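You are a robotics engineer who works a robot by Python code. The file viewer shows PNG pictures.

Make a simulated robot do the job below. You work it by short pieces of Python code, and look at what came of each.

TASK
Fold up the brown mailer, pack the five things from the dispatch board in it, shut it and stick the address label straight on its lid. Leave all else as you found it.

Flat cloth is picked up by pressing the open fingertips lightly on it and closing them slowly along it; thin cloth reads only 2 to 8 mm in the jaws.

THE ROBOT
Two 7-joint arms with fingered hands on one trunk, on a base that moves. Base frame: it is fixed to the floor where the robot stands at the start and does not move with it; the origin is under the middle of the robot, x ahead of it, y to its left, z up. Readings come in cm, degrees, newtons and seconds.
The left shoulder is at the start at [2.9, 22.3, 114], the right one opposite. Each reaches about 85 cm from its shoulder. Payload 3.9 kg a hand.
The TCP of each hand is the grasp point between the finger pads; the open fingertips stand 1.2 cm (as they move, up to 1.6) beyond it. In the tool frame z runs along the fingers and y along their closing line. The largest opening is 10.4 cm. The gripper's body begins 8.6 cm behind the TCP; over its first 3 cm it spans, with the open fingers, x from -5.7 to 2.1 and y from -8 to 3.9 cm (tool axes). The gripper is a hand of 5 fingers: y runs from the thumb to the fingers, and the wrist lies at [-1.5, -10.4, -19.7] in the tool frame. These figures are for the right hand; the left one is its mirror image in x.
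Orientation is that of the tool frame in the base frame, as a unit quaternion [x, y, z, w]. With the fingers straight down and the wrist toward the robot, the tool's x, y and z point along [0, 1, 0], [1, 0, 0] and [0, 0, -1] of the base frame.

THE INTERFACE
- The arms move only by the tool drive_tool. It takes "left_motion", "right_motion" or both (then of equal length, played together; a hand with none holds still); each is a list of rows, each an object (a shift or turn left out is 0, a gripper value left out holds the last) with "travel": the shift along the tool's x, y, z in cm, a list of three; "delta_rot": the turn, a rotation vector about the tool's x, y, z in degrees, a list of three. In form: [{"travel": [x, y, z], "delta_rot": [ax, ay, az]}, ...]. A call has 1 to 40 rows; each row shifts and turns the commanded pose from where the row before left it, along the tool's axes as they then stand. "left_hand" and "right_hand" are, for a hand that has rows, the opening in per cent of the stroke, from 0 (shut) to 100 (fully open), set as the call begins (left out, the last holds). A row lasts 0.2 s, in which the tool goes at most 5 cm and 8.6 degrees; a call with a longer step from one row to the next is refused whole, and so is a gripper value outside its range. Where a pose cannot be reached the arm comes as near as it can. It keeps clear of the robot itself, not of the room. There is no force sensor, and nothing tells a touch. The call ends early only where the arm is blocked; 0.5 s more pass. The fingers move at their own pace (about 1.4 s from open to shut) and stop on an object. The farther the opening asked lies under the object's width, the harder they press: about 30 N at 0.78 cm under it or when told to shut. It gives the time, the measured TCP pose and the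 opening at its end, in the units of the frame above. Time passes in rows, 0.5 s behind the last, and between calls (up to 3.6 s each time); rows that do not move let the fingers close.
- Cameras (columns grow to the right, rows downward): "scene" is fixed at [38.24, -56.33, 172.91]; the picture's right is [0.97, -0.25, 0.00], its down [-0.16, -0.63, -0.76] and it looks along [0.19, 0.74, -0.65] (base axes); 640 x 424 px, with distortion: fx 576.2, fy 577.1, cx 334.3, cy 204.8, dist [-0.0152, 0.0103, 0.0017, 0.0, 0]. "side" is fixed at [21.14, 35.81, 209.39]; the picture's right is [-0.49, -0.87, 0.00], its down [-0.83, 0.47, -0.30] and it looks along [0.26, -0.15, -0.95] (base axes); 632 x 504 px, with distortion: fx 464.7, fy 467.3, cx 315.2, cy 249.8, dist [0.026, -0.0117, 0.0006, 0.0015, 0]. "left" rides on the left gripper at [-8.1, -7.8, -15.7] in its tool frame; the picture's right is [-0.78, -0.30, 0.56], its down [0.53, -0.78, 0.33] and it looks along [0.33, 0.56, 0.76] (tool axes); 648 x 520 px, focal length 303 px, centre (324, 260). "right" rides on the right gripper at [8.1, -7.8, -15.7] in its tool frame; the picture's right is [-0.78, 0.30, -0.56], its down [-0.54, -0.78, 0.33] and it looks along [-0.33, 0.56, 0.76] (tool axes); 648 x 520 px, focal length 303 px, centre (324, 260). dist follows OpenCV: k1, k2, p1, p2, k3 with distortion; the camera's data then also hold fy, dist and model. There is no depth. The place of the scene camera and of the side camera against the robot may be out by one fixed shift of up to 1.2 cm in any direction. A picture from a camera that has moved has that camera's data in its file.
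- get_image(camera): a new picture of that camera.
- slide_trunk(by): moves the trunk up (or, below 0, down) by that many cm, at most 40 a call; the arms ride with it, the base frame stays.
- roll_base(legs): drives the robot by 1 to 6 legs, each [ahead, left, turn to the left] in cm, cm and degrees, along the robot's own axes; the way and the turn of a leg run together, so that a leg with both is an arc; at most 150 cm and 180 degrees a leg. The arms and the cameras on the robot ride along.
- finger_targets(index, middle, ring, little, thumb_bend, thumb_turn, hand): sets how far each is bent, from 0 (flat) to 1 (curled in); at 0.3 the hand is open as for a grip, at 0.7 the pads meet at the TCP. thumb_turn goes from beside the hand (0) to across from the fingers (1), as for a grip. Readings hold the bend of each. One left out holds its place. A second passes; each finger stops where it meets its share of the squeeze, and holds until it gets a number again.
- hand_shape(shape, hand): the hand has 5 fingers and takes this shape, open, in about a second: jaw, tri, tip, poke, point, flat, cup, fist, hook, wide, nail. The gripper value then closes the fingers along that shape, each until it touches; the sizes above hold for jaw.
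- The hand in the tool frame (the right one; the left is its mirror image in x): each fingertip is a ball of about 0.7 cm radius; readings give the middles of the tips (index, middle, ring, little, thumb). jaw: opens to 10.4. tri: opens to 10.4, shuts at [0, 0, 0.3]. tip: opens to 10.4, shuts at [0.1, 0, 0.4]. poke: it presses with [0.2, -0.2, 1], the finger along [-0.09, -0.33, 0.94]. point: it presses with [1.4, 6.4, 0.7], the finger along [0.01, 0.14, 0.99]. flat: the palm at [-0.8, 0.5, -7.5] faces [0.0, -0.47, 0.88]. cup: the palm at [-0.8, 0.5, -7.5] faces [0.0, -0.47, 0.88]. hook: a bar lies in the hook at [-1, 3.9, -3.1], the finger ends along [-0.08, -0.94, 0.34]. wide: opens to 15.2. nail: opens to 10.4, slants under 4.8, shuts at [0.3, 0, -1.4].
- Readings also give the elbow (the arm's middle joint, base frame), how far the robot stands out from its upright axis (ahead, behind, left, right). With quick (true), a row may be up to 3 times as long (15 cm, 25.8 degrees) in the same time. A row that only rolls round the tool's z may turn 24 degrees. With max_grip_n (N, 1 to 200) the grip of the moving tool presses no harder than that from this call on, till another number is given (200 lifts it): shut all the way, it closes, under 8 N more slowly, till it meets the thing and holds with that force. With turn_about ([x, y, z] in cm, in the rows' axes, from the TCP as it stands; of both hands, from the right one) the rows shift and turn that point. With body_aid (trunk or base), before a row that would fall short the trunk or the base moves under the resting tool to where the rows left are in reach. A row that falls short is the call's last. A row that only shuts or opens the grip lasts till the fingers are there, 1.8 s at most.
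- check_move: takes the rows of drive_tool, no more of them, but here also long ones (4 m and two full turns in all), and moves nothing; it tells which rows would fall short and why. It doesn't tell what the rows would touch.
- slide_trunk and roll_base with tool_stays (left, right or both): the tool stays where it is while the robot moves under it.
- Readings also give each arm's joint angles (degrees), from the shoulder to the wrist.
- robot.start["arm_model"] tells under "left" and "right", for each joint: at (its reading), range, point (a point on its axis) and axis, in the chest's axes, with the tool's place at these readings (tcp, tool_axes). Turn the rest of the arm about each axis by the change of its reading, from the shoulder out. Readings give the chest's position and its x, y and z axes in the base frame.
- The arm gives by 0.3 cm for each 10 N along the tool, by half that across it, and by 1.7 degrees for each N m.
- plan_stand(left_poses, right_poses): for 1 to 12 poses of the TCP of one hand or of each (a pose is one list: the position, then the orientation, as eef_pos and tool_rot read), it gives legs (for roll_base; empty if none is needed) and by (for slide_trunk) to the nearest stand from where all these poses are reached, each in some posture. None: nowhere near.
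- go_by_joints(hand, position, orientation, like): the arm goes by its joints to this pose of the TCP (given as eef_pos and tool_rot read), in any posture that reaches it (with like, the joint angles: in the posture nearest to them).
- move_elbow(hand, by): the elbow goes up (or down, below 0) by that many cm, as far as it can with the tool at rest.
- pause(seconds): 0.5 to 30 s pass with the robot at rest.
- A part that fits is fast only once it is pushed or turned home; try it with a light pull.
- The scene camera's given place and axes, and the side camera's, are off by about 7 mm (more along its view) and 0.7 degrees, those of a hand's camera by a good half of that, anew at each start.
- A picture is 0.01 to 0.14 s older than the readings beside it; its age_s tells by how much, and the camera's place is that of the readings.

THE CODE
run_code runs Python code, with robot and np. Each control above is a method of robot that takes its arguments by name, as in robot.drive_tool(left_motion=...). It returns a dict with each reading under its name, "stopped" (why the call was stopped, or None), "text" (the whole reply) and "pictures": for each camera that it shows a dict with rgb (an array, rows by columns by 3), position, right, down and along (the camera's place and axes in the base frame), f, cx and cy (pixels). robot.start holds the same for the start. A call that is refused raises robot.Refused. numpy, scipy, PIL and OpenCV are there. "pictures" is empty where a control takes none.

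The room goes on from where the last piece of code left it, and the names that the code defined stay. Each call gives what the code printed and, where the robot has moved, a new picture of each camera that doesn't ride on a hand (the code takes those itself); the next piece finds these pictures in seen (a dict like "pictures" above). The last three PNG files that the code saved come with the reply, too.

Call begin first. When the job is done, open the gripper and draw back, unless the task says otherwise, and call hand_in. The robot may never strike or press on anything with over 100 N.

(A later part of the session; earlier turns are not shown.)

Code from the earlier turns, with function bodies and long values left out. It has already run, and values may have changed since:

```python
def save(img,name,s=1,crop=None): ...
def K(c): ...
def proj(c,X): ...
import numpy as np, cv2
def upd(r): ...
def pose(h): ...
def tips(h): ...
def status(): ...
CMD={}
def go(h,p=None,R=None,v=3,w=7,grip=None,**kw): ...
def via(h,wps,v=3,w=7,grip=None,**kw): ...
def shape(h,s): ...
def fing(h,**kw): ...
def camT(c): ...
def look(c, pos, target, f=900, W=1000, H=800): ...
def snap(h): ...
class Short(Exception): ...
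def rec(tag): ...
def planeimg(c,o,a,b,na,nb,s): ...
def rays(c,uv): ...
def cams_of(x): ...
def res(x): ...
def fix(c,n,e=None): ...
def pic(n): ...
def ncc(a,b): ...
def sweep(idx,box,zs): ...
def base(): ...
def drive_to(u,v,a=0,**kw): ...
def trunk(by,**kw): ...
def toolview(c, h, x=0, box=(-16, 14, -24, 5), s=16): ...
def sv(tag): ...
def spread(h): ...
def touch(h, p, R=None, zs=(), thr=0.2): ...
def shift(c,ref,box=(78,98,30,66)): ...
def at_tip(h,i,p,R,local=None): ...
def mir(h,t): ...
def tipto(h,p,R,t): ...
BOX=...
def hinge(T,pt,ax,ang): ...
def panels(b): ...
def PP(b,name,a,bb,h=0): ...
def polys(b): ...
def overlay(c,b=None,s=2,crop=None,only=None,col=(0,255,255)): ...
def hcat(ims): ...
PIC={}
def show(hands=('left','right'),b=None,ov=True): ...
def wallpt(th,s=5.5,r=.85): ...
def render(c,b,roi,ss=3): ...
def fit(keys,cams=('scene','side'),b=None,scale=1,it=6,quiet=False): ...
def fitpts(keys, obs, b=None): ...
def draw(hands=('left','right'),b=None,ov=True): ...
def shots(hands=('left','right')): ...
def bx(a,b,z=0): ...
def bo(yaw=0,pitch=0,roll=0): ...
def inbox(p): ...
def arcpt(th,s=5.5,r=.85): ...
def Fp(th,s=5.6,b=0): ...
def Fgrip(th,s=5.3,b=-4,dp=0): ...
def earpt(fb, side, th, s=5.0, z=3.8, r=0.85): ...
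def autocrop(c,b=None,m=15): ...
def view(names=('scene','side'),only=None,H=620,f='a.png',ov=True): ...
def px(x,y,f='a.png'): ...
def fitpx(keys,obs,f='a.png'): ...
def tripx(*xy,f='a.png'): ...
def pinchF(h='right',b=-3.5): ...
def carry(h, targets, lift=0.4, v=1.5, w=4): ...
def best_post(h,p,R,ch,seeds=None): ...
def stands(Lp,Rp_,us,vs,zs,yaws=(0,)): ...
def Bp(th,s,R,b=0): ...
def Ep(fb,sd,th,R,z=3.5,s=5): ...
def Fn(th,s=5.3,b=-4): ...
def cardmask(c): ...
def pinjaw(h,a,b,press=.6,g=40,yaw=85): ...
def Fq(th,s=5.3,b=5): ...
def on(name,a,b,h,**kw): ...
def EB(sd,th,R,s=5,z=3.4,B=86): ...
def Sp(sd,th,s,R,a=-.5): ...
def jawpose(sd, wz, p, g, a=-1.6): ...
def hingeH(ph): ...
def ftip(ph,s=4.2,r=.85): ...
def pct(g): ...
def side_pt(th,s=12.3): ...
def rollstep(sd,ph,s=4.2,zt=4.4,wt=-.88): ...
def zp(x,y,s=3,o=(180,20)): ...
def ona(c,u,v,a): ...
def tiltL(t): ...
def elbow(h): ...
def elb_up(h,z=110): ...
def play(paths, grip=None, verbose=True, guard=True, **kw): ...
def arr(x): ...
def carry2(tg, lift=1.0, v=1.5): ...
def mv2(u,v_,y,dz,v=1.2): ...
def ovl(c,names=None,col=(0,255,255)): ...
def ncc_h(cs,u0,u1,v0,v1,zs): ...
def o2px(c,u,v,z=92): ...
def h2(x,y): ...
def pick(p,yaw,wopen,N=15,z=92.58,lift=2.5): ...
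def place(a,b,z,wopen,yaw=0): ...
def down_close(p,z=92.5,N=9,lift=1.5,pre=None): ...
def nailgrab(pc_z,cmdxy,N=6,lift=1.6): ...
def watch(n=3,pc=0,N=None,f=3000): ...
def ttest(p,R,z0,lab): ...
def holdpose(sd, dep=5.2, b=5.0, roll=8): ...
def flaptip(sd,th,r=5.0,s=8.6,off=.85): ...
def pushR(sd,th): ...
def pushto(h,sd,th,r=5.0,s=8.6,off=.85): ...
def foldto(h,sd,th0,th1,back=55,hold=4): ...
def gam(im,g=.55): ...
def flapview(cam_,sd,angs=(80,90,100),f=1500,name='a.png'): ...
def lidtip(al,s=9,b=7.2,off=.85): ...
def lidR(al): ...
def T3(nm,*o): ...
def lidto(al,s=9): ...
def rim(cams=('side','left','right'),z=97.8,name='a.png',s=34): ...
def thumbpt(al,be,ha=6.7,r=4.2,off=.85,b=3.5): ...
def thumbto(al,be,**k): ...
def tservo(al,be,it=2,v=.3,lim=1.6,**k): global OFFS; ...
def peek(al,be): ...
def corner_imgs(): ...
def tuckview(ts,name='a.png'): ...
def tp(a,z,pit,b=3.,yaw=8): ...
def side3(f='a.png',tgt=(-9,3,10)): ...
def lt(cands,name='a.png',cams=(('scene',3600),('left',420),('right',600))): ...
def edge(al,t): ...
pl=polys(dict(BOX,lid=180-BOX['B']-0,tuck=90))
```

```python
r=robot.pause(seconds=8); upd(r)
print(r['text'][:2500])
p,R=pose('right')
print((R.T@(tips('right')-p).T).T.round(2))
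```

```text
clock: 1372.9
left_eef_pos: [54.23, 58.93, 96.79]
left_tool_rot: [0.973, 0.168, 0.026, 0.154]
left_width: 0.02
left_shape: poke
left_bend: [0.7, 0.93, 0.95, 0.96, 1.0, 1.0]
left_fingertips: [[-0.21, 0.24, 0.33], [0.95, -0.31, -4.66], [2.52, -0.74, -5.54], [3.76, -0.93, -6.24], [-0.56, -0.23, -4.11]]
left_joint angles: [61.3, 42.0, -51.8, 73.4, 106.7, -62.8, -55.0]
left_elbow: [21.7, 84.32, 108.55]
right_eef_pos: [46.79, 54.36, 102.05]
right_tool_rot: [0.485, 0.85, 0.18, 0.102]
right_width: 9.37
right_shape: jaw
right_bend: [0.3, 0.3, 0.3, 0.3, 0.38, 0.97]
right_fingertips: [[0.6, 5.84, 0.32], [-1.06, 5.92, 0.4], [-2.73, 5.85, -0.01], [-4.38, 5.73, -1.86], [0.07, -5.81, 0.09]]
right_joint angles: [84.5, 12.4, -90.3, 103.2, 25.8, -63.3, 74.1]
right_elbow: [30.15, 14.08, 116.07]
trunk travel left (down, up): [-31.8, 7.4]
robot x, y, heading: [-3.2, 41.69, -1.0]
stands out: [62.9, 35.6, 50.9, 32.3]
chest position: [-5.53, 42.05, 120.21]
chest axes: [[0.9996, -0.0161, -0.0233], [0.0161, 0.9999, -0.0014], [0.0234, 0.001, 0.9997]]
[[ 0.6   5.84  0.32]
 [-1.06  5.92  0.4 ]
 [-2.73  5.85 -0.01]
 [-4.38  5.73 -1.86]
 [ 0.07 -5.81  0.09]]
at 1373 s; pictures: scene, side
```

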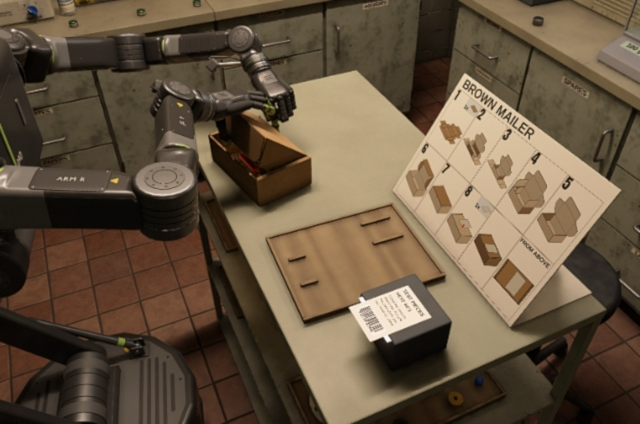

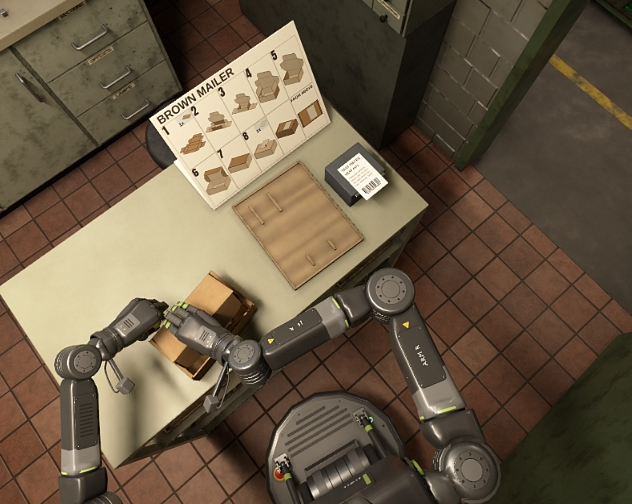

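```python
r=robot.finger_targets(index=.52,middle=.52,ring=.52,hand='right'); upd(r)
print(r['stopped'],r['right_bend'],r['right_width'])
print([inbox(t).round(2) for t in tips('right')], inbox(tips('left')[0]).round(2))
shots(); lt([(38,117)])
```

```text
None [0.36, 0.52, 0.51, 0.3, 0.37, 0.98] 8.87
[array([ 3.31,  4.67, 12.84]), array([ 1.97,  2.65, 12.41]), array([ 2.16,  1.04, 12.79]), array([ 3.92, -0.41, 15.51]), array([-6.06,  2.71,  9.03])] [7.28 4.35 6.  ]
at 1376 s; pictures: scene, side, a.png
```

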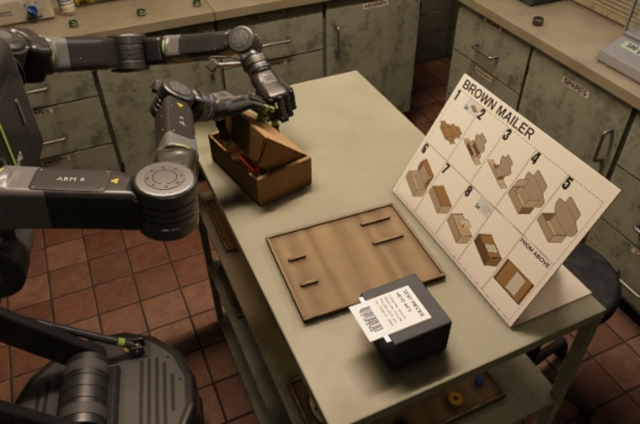

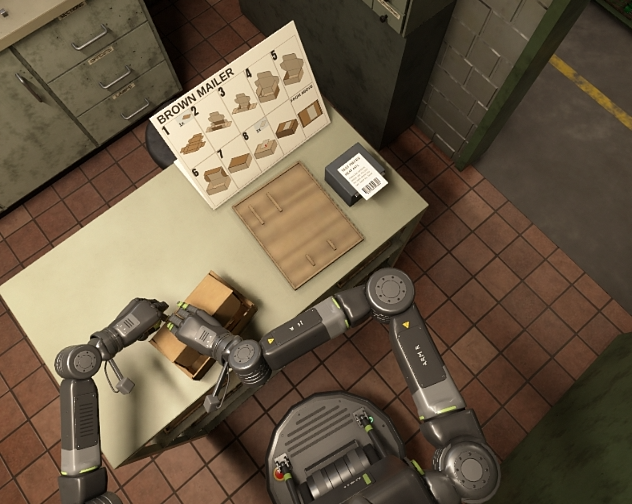

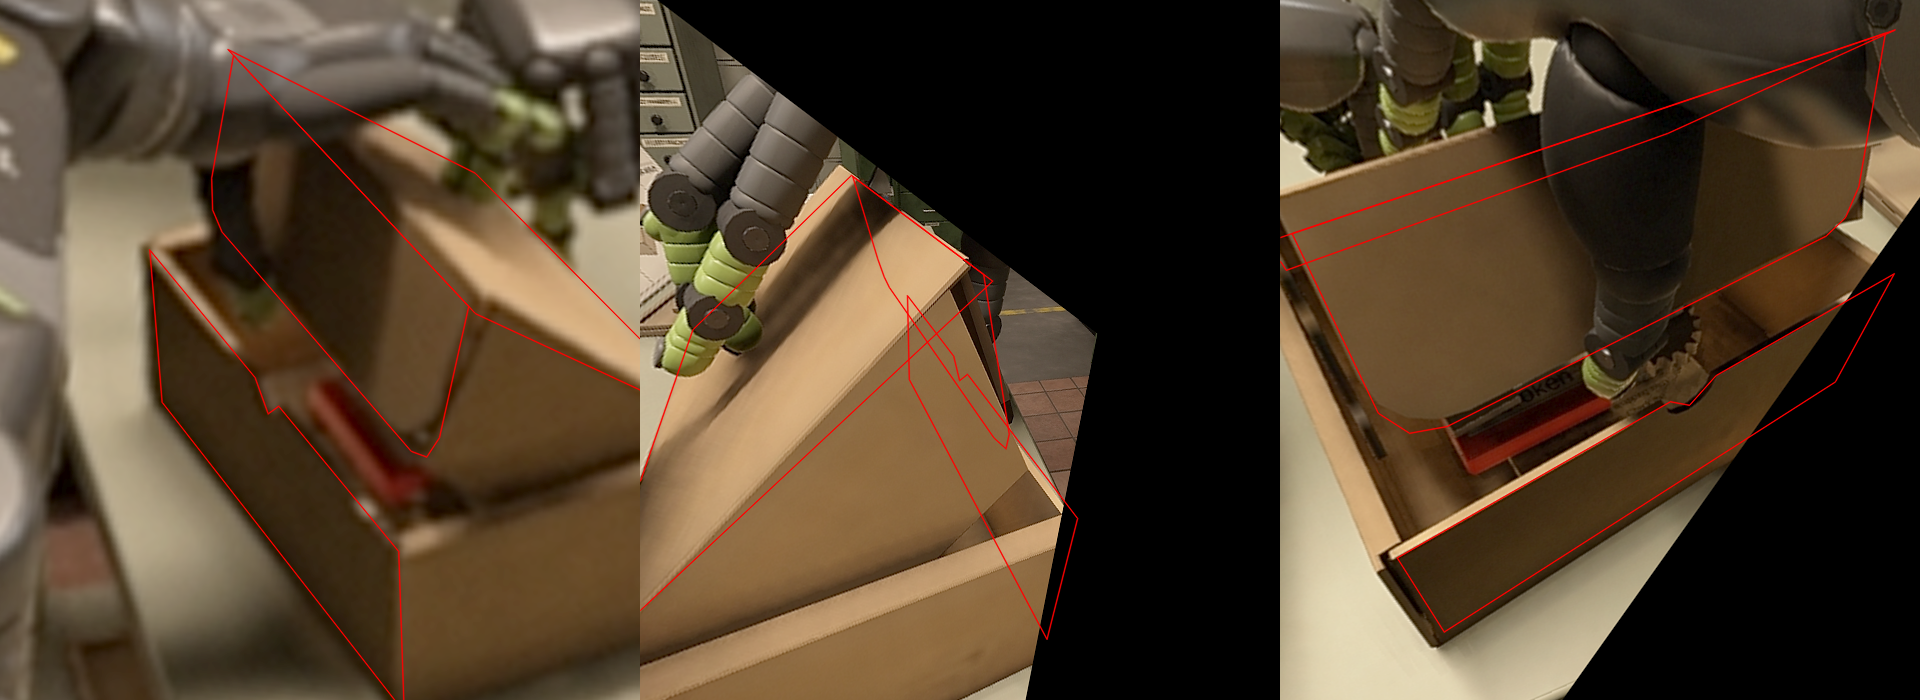

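```python
r=robot.finger_targets(middle=.62,ring=.62,hand='right'); upd(r)
print(r['stopped'],r['right_bend'],r['right_width'])
print([inbox(t).round(2) for t in tips('right')], inbox(tips('left')[0]).round(2))
shots(); lt([(34,117)])
```

```text
None [0.41, 0.61, 0.65, 0.3, 0.38, 0.99] 8.47
[array([ 2.98,  4.71, 12.71]), array([ 0.88,  2.42, 11.78]), array([ 0.58,  0.89, 12.15]), array([ 3.95, -0.27, 15.57]), array([-6.08,  2.77,  9.14])] [7.31 4.52 5.98]
at 1378 s; pictures: scene, side, a.png
```

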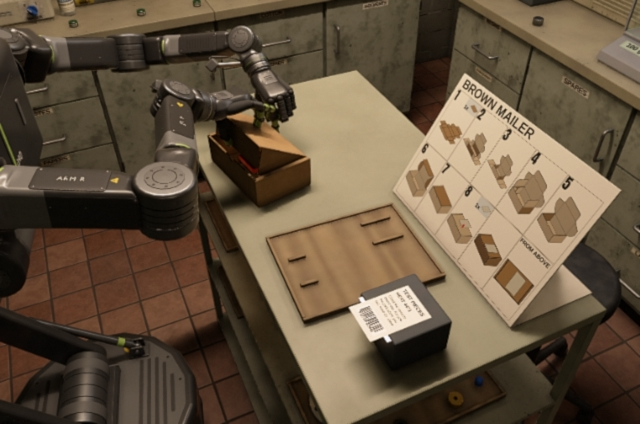

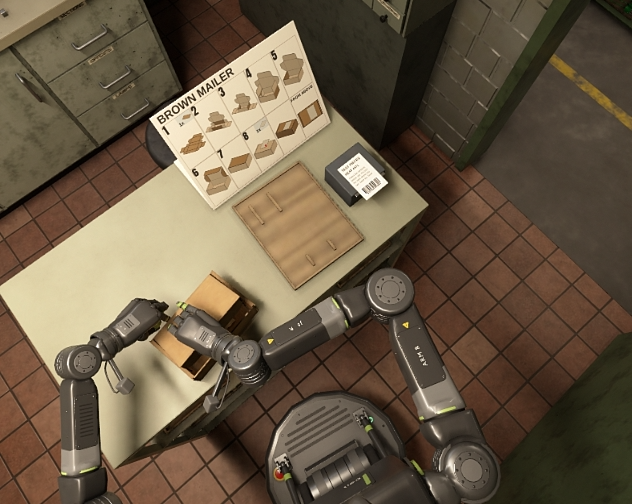

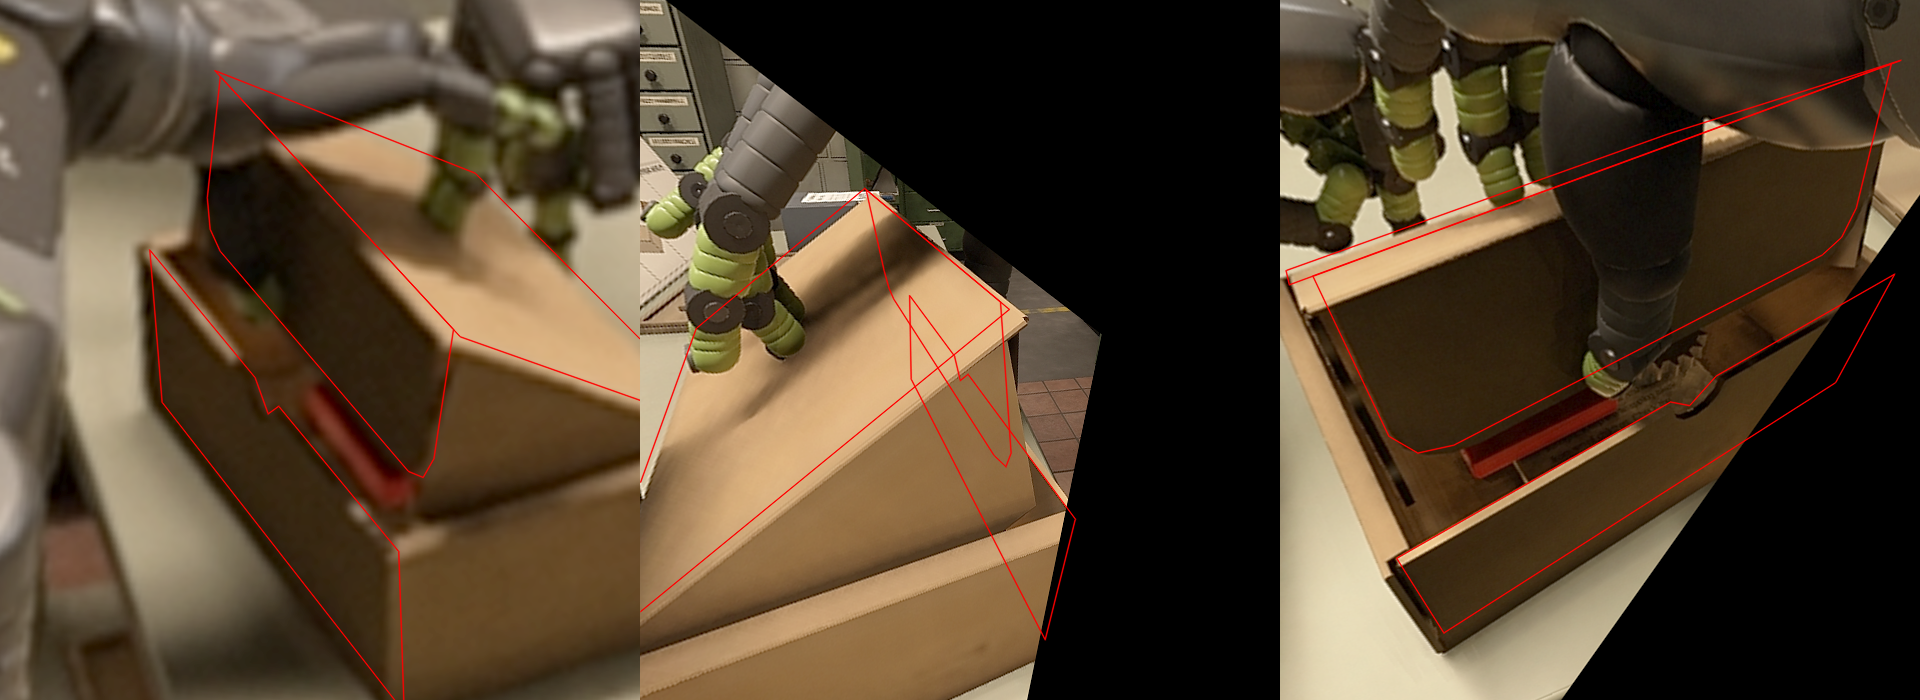

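```python
d=bx(-.7,0,-.45)-bx(0,0,0)
go('right',CMD['right'][0]+d,CMD['right'][1],v=.3)
print([inbox(t).round(2) for t in tips('right')])
r=robot.finger_targets(middle=.68,ring=.7,hand='right'); upd(r)
print(r['stopped'],r['right_bend'],r['right_width'])
print([inbox(t).round(2) for t in tips('right')], inbox(tips('left')[0]).round(2))
shots(); lt([(22,115)])
```

```text
right at [ 55.31  44.67 101.69] err [-0.15 -0.42  0.2 ] rot 0.2 w 7.5 marg 36
[array([ 1.35,  4.47, 12.08]), array([-0.17,  2.37, 11.16]), array([-0.16,  0.78, 11.76]), array([ 3.21, -0.37, 15.18]), array([-6.83,  2.66,  8.74])]
None [0.52, 0.65, 0.7, 0.3, 0.38, 0.99] 7.2
[array([ 0.97,  4.22, 12.03]), array([-0.36,  2.34, 11.22]), array([-0.89,  0.56, 11.4 ]), array([ 3.21, -0.45, 15.2 ]), array([-6.82,  2.61,  8.76])] [7.31 4.48 5.99]
at 1380 s; pictures: scene, side, a.png
```

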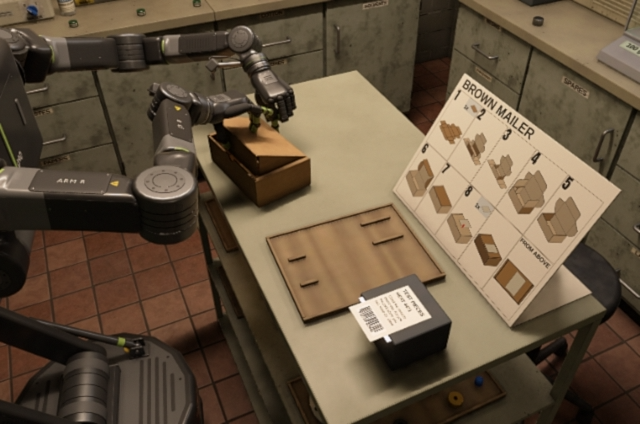

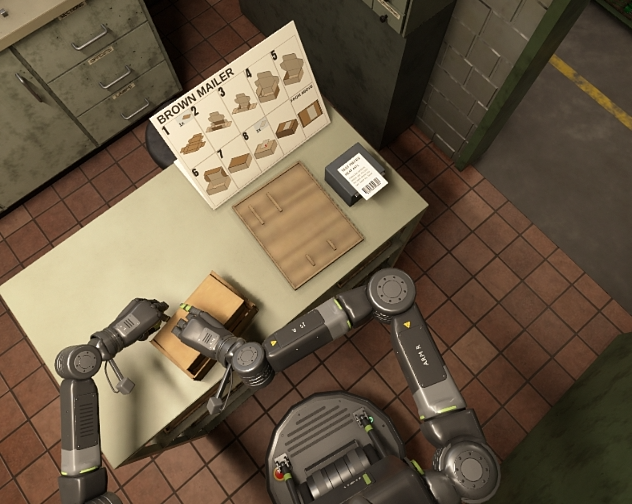

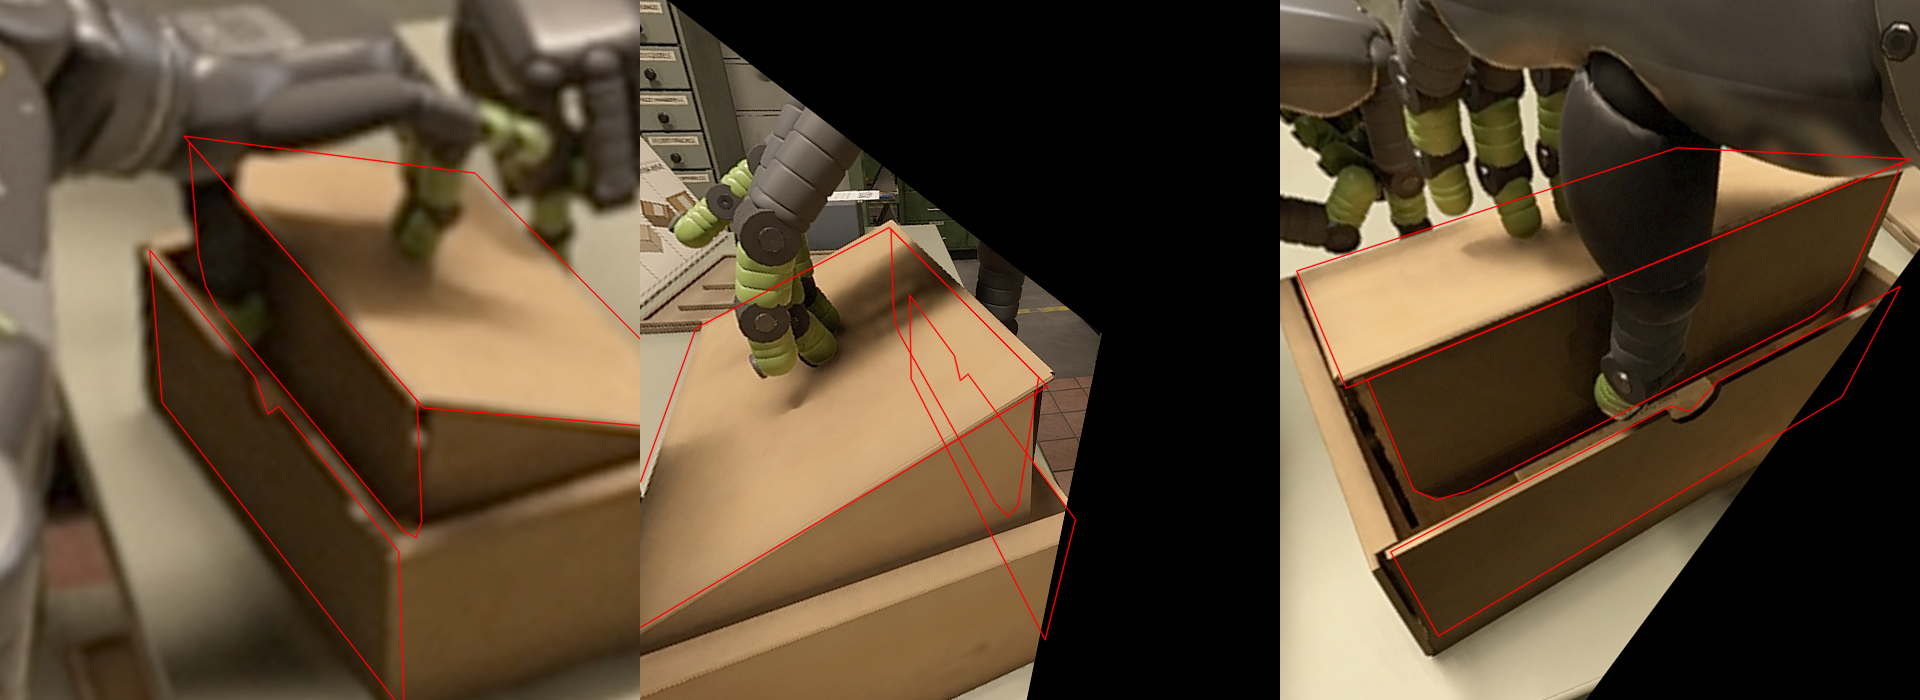

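```python
d=bx(-1.9,0,-.4)-bx(0,0,0)
go('right',CMD['right'][0]+d,CMD['right'][1],v=.4)
print([inbox(t).round(2) for t in tips('right')])
shots(); lt([(17,100)])
```

```text
right at [ 53.5   44.2  101.24] err [-0.1  -0.49  0.15] rot 0.2 w 6.99 marg 35
[array([-0.9 ,  4.21, 11.55]), array([-2.79,  2.35, 10.86]), array([-2.75,  0.55, 10.92]), array([ 1.36, -0.46, 14.71]), array([-8.43,  2.49,  8.32])]
at 1381 s; pictures: scene, side, a.png
```

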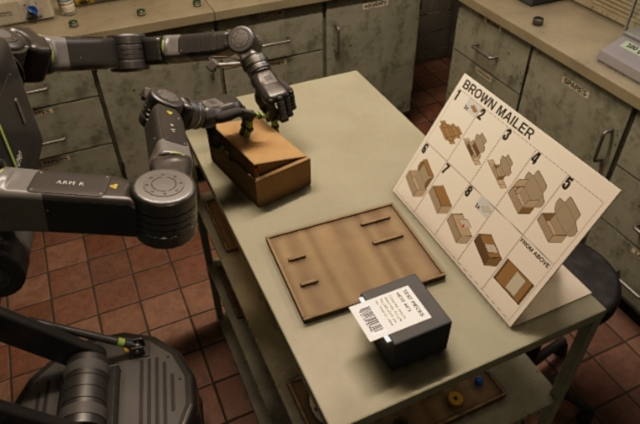

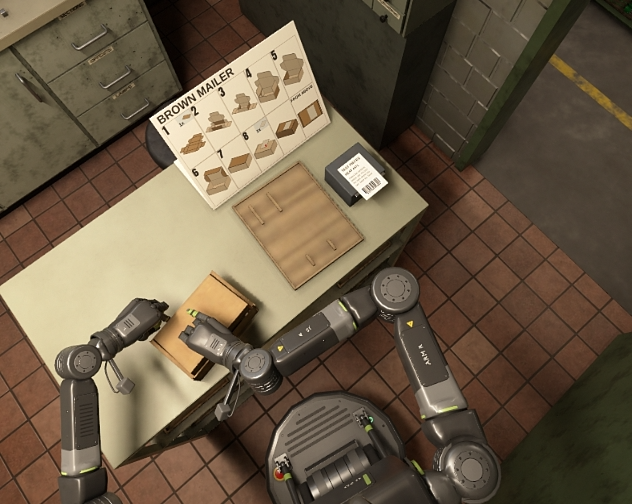

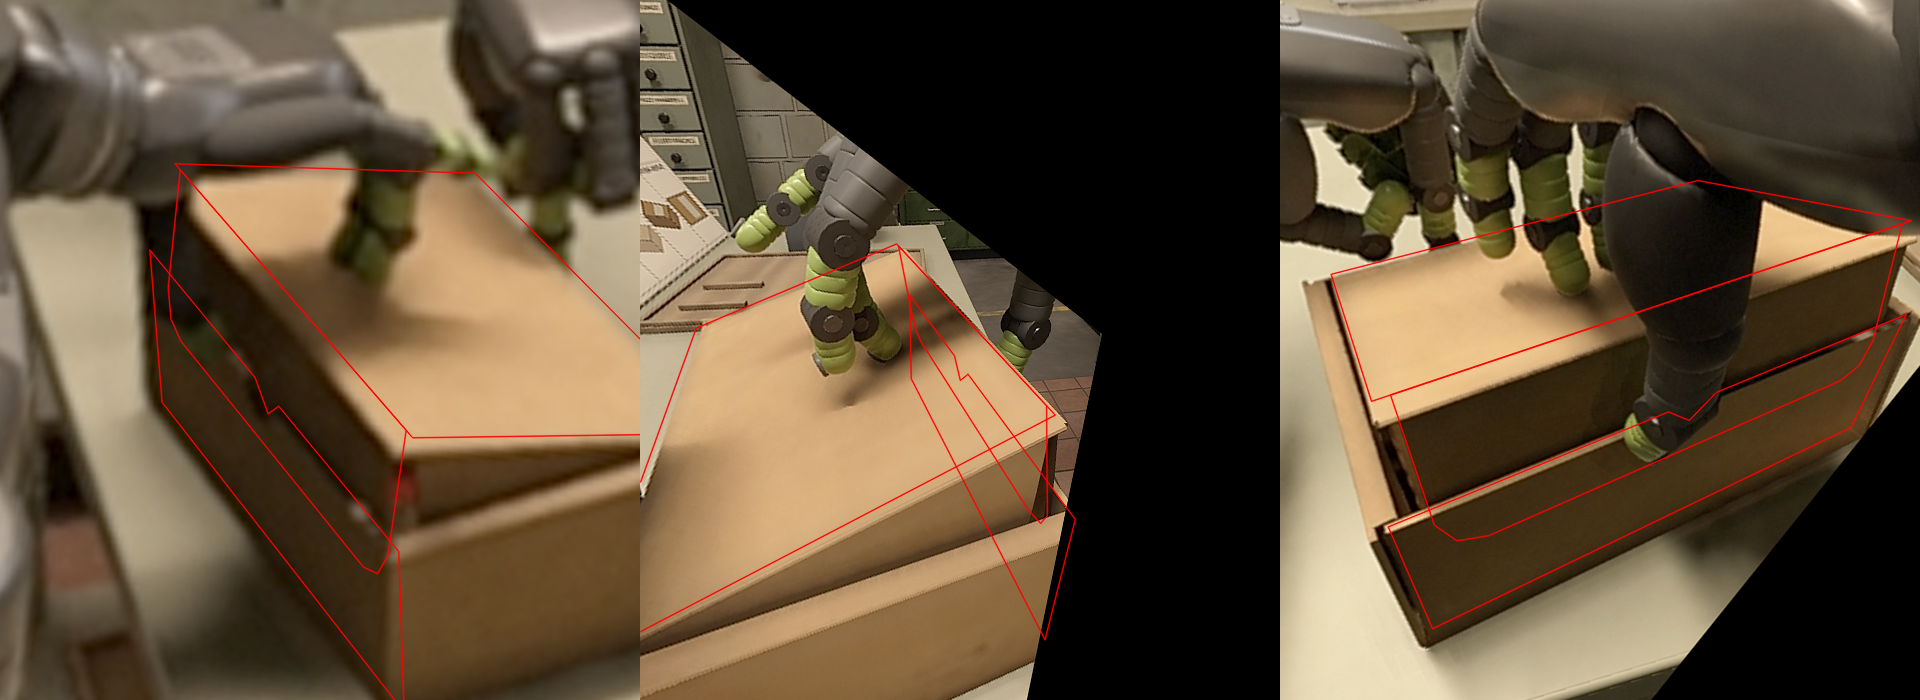

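```python
d=bx(-1.0,0,-2.2)-bx(0,0,0)
go('right',CMD['right'][0]+d,CMD['right'][1],v=.4)
print([inbox(t).round(2) for t in tips('right')])
shots(); lt([(3,92)])
```

```text
right at [52.33 44.1  99.14] err [-0.29 -0.38  0.25] rot 0.1 w 6.99 marg 34
[array([-2.07,  4.35,  9.46]), array([-3.95,  2.5 ,  8.77]), array([-3.92,  0.69,  8.83]), array([ 0.19, -0.31, 12.62]), array([-9.59,  2.63,  6.22])]
at 1383 s; pictures: scene, side, a.png
```

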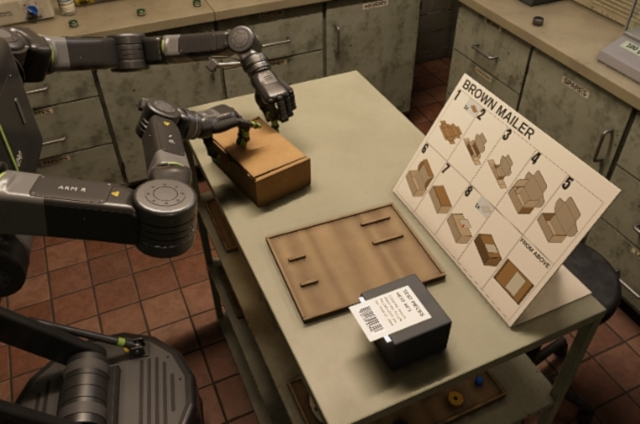

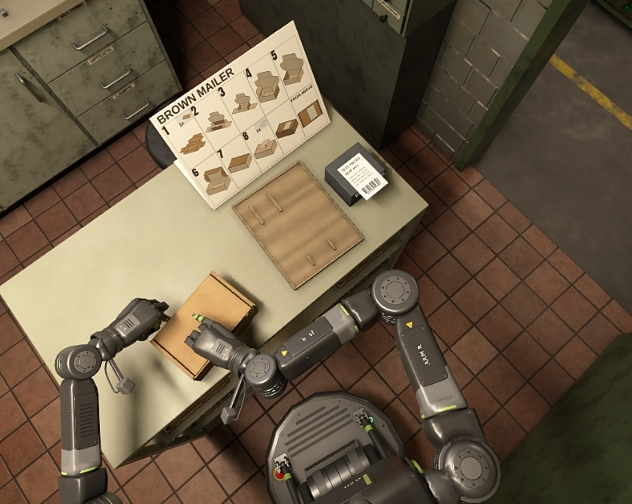

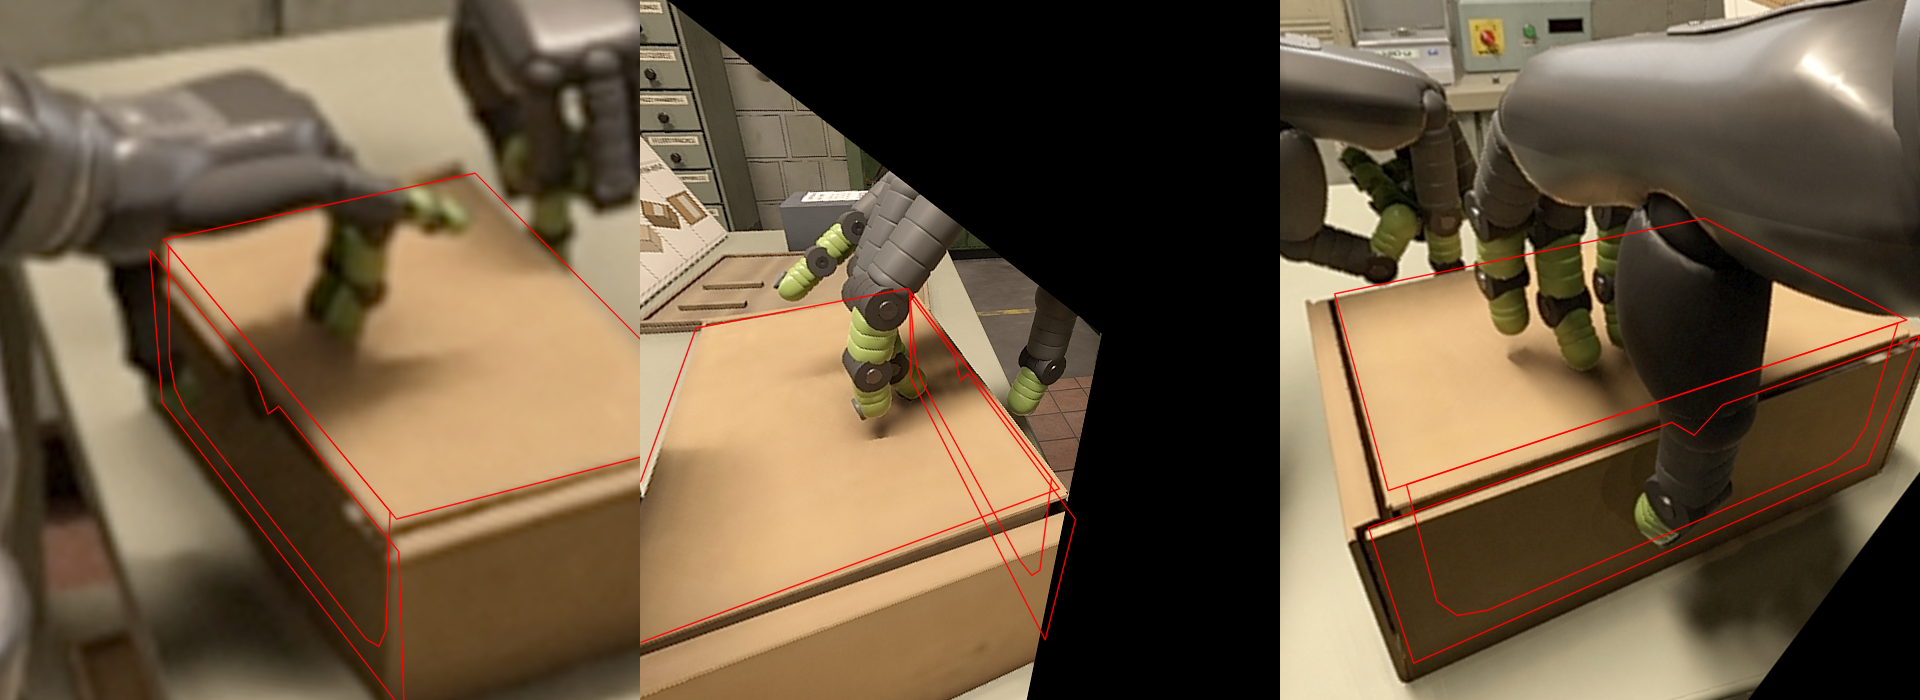

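```python
d=bx(-.1,0,-.75)-bx(0,0,0)
go('right',CMD['right'][0]+d,CMD['right'][1],v=.2)
print([inbox(t).round(2) for t in tips('right')])
upd(robot.pause(seconds=15))
print([inbox(t).round(2) for t in tips('right')])
shots(); lt([(0,90)])
```

```text
right at [52.45 44.13 98.52] err [-0.07 -0.32  0.38] rot 0.2 w 6.99 marg 34
[array([-1.95,  4.36,  8.85]), array([-3.96,  2.54,  8.04]), array([-3.79,  0.71,  8.21]), array([ 0.3 , -0.3 , 12.02]), array([-9.46,  2.65,  5.58])]
[array([-1.97,  4.36,  8.84]), array([-3.98,  2.54,  8.03]), array([-3.82,  0.7 ,  8.2 ]), array([ 0.27, -0.3 , 12.01]), array([-9.48,  2.65,  5.57])]
at 1399 s; pictures: scene, side, a.png
```

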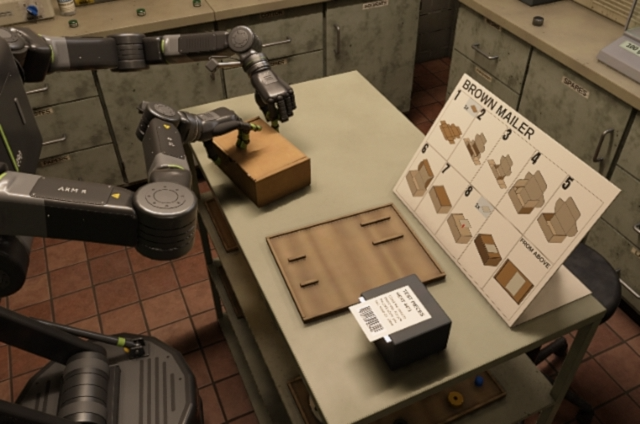

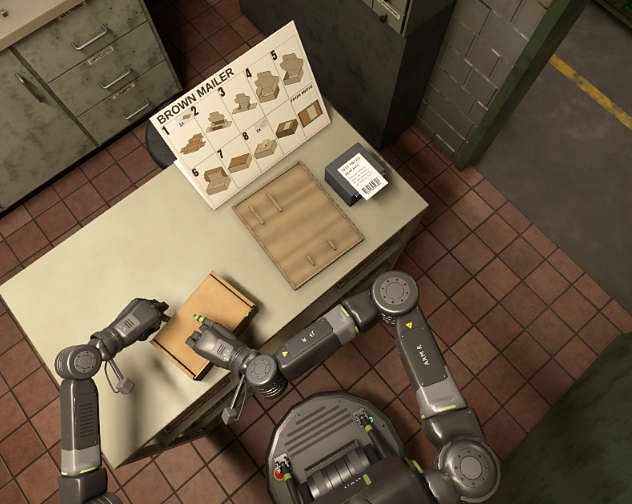

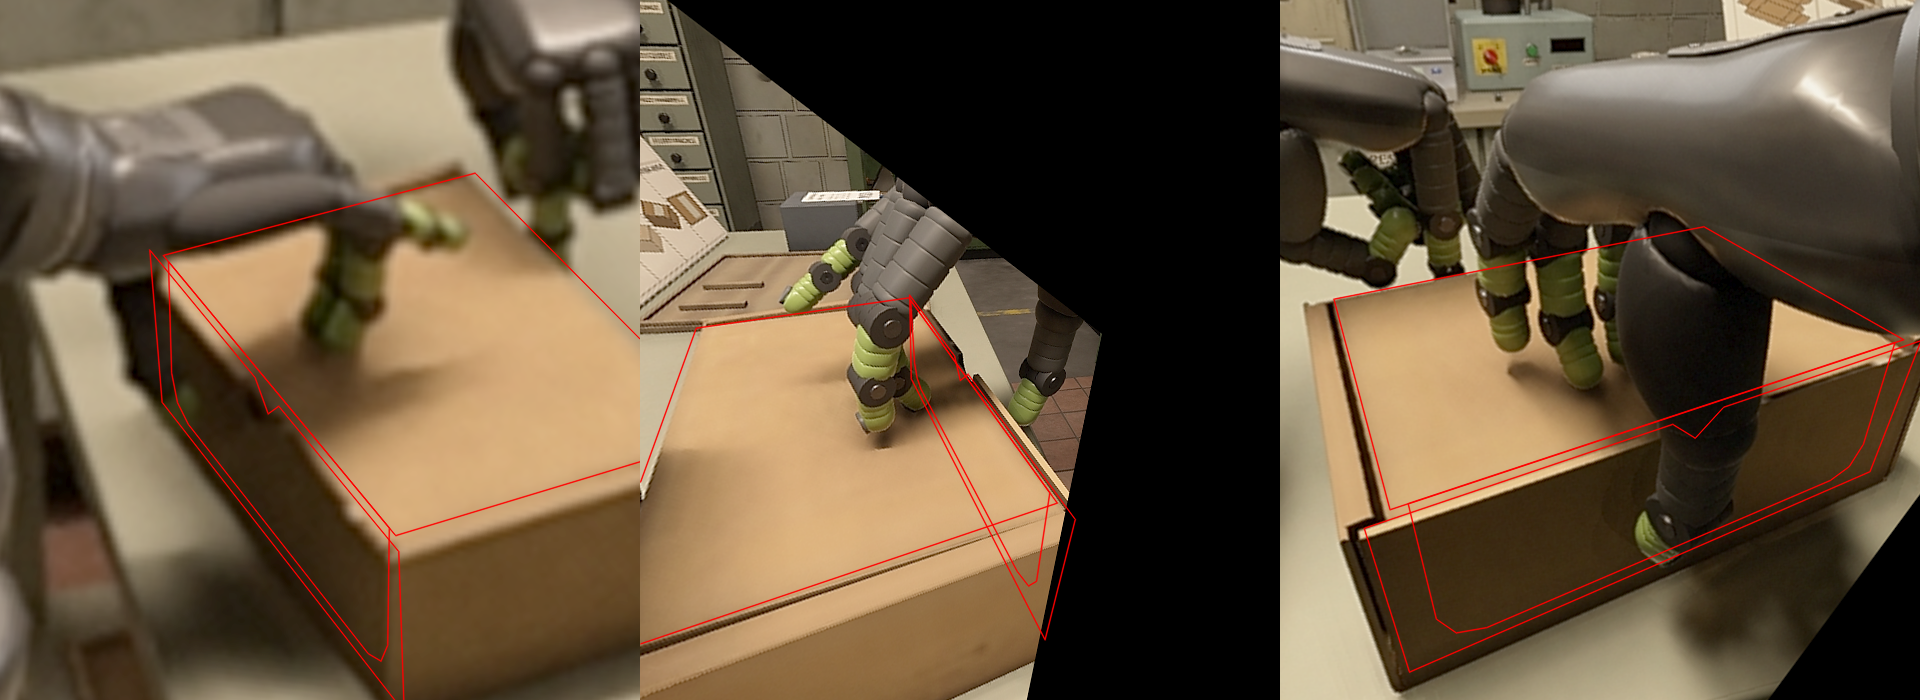

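```python
d=bx(-.5,0,3)-bx(0,0,0)
go('right',CMD['right'][0]+d,CMD['right'][1],v=.6)
d=bx(-3,-1,7)-bx(0,0,0)
go('right',CMD['right'][0]+d,CMD['right'][1],v=2)
upd(robot.pause(seconds=3))
shots(); lt([(0,90)])
```

```text
right at [ 51.75  43.88 101.28] err [-0.28 -0.48  0.14] rot 0.2 w 6.99 marg 31
right at [ 49.19  42.3  108.35] err [-0.12 -0.44  0.21] rot 0.1 w 6.99 marg 24
at 1405 s; pictures: scene, side, a.png
```

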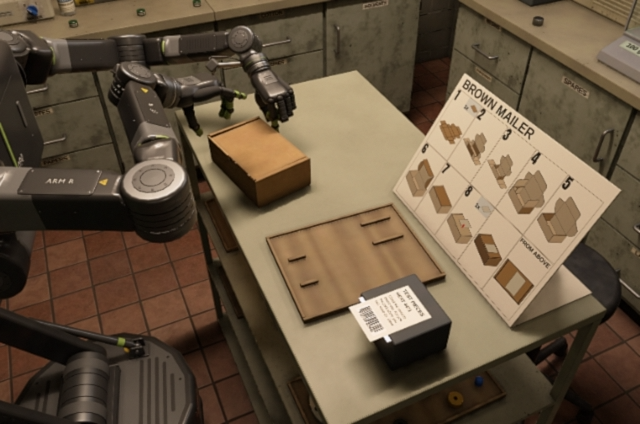

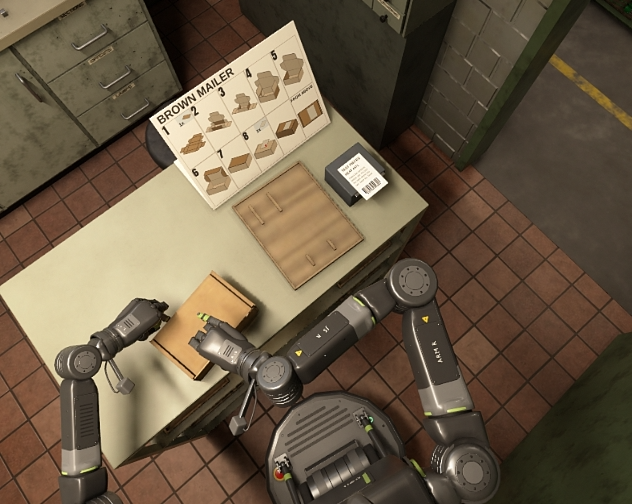

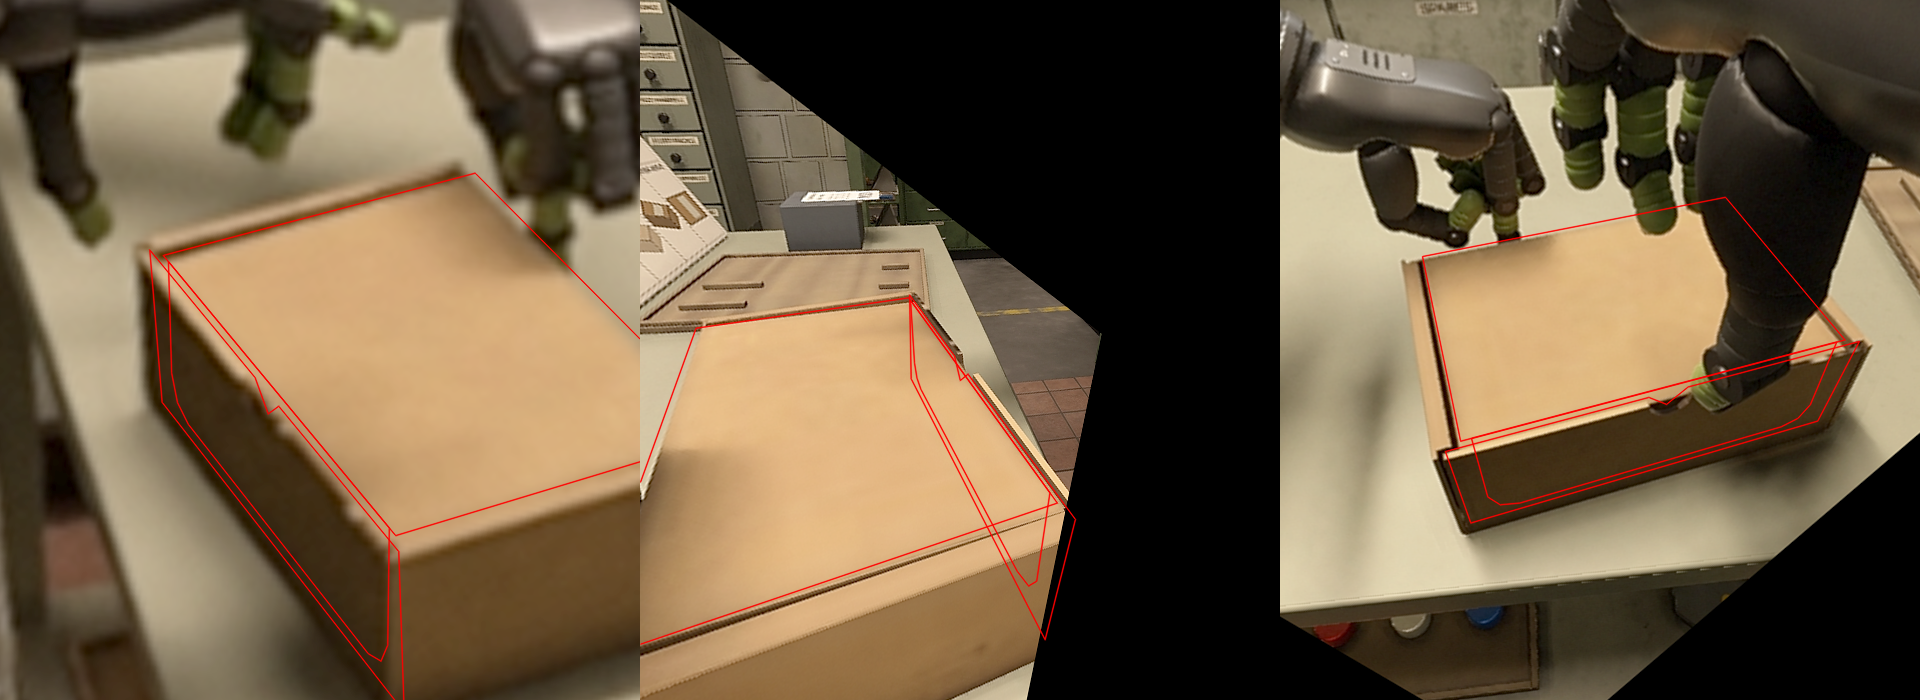

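```python
pL,RL=CMD['left']
d=bx(1.2,0,0)-bx(0,0,0)
via('left',[(pL+d,RL),(pL+d+[0,2,12],RL),(pL+[-8,14,20],RL)],v=2.5)
shape('right','jaw')
shots()
print(status())
save(np.hstack([look(PIC['side'],None,np.array([88,1,104]),2300,950,800)['rgb'],look(PIC['scene'],None,np.array([88,-4,102]),2000,950,800)['rgb']]),'a.png')
save(np.hstack([look(PIC['side'],None,np.array([62,-12,99.5]),5000,900,800)['rgb'],look(PIC['scene'],None,np.array([62,-12,99.5]),3500,900,800)['rgb']]),'b.png')
```

```text
left at [ 55.93  61.74 116.66] err [-0.37 -0.28 -0.12] rot 0.1 w 0.02 marg 32
left p [ 55.94  61.75 116.66] z [ 0.05 -0.31 -0.95] y [ 0.15 -0.94  0.31] w 0.02 q [ 74.2  64.  -41.4  87.7 120.1 -83.2 -42.1] elb [ 31.06  88.33 116.58]
right p [ 49.18  42.31 108.34] z [ 0.38  0.14 -0.91] y [0.86 0.31 0.41] w 9.45 q [ 90.6  18.8 -84.2 120.2  33.8 -75.2  75.3] elb [ 30.77   4.76 119.12]
chest [  2.49  42.29 119.71] robot [ 4.52 41.57] -1.0 trunk [-31.1, 8.1] t 1409.4
None
at 1410 s; pictures: scene, side, a.png, b.png
```

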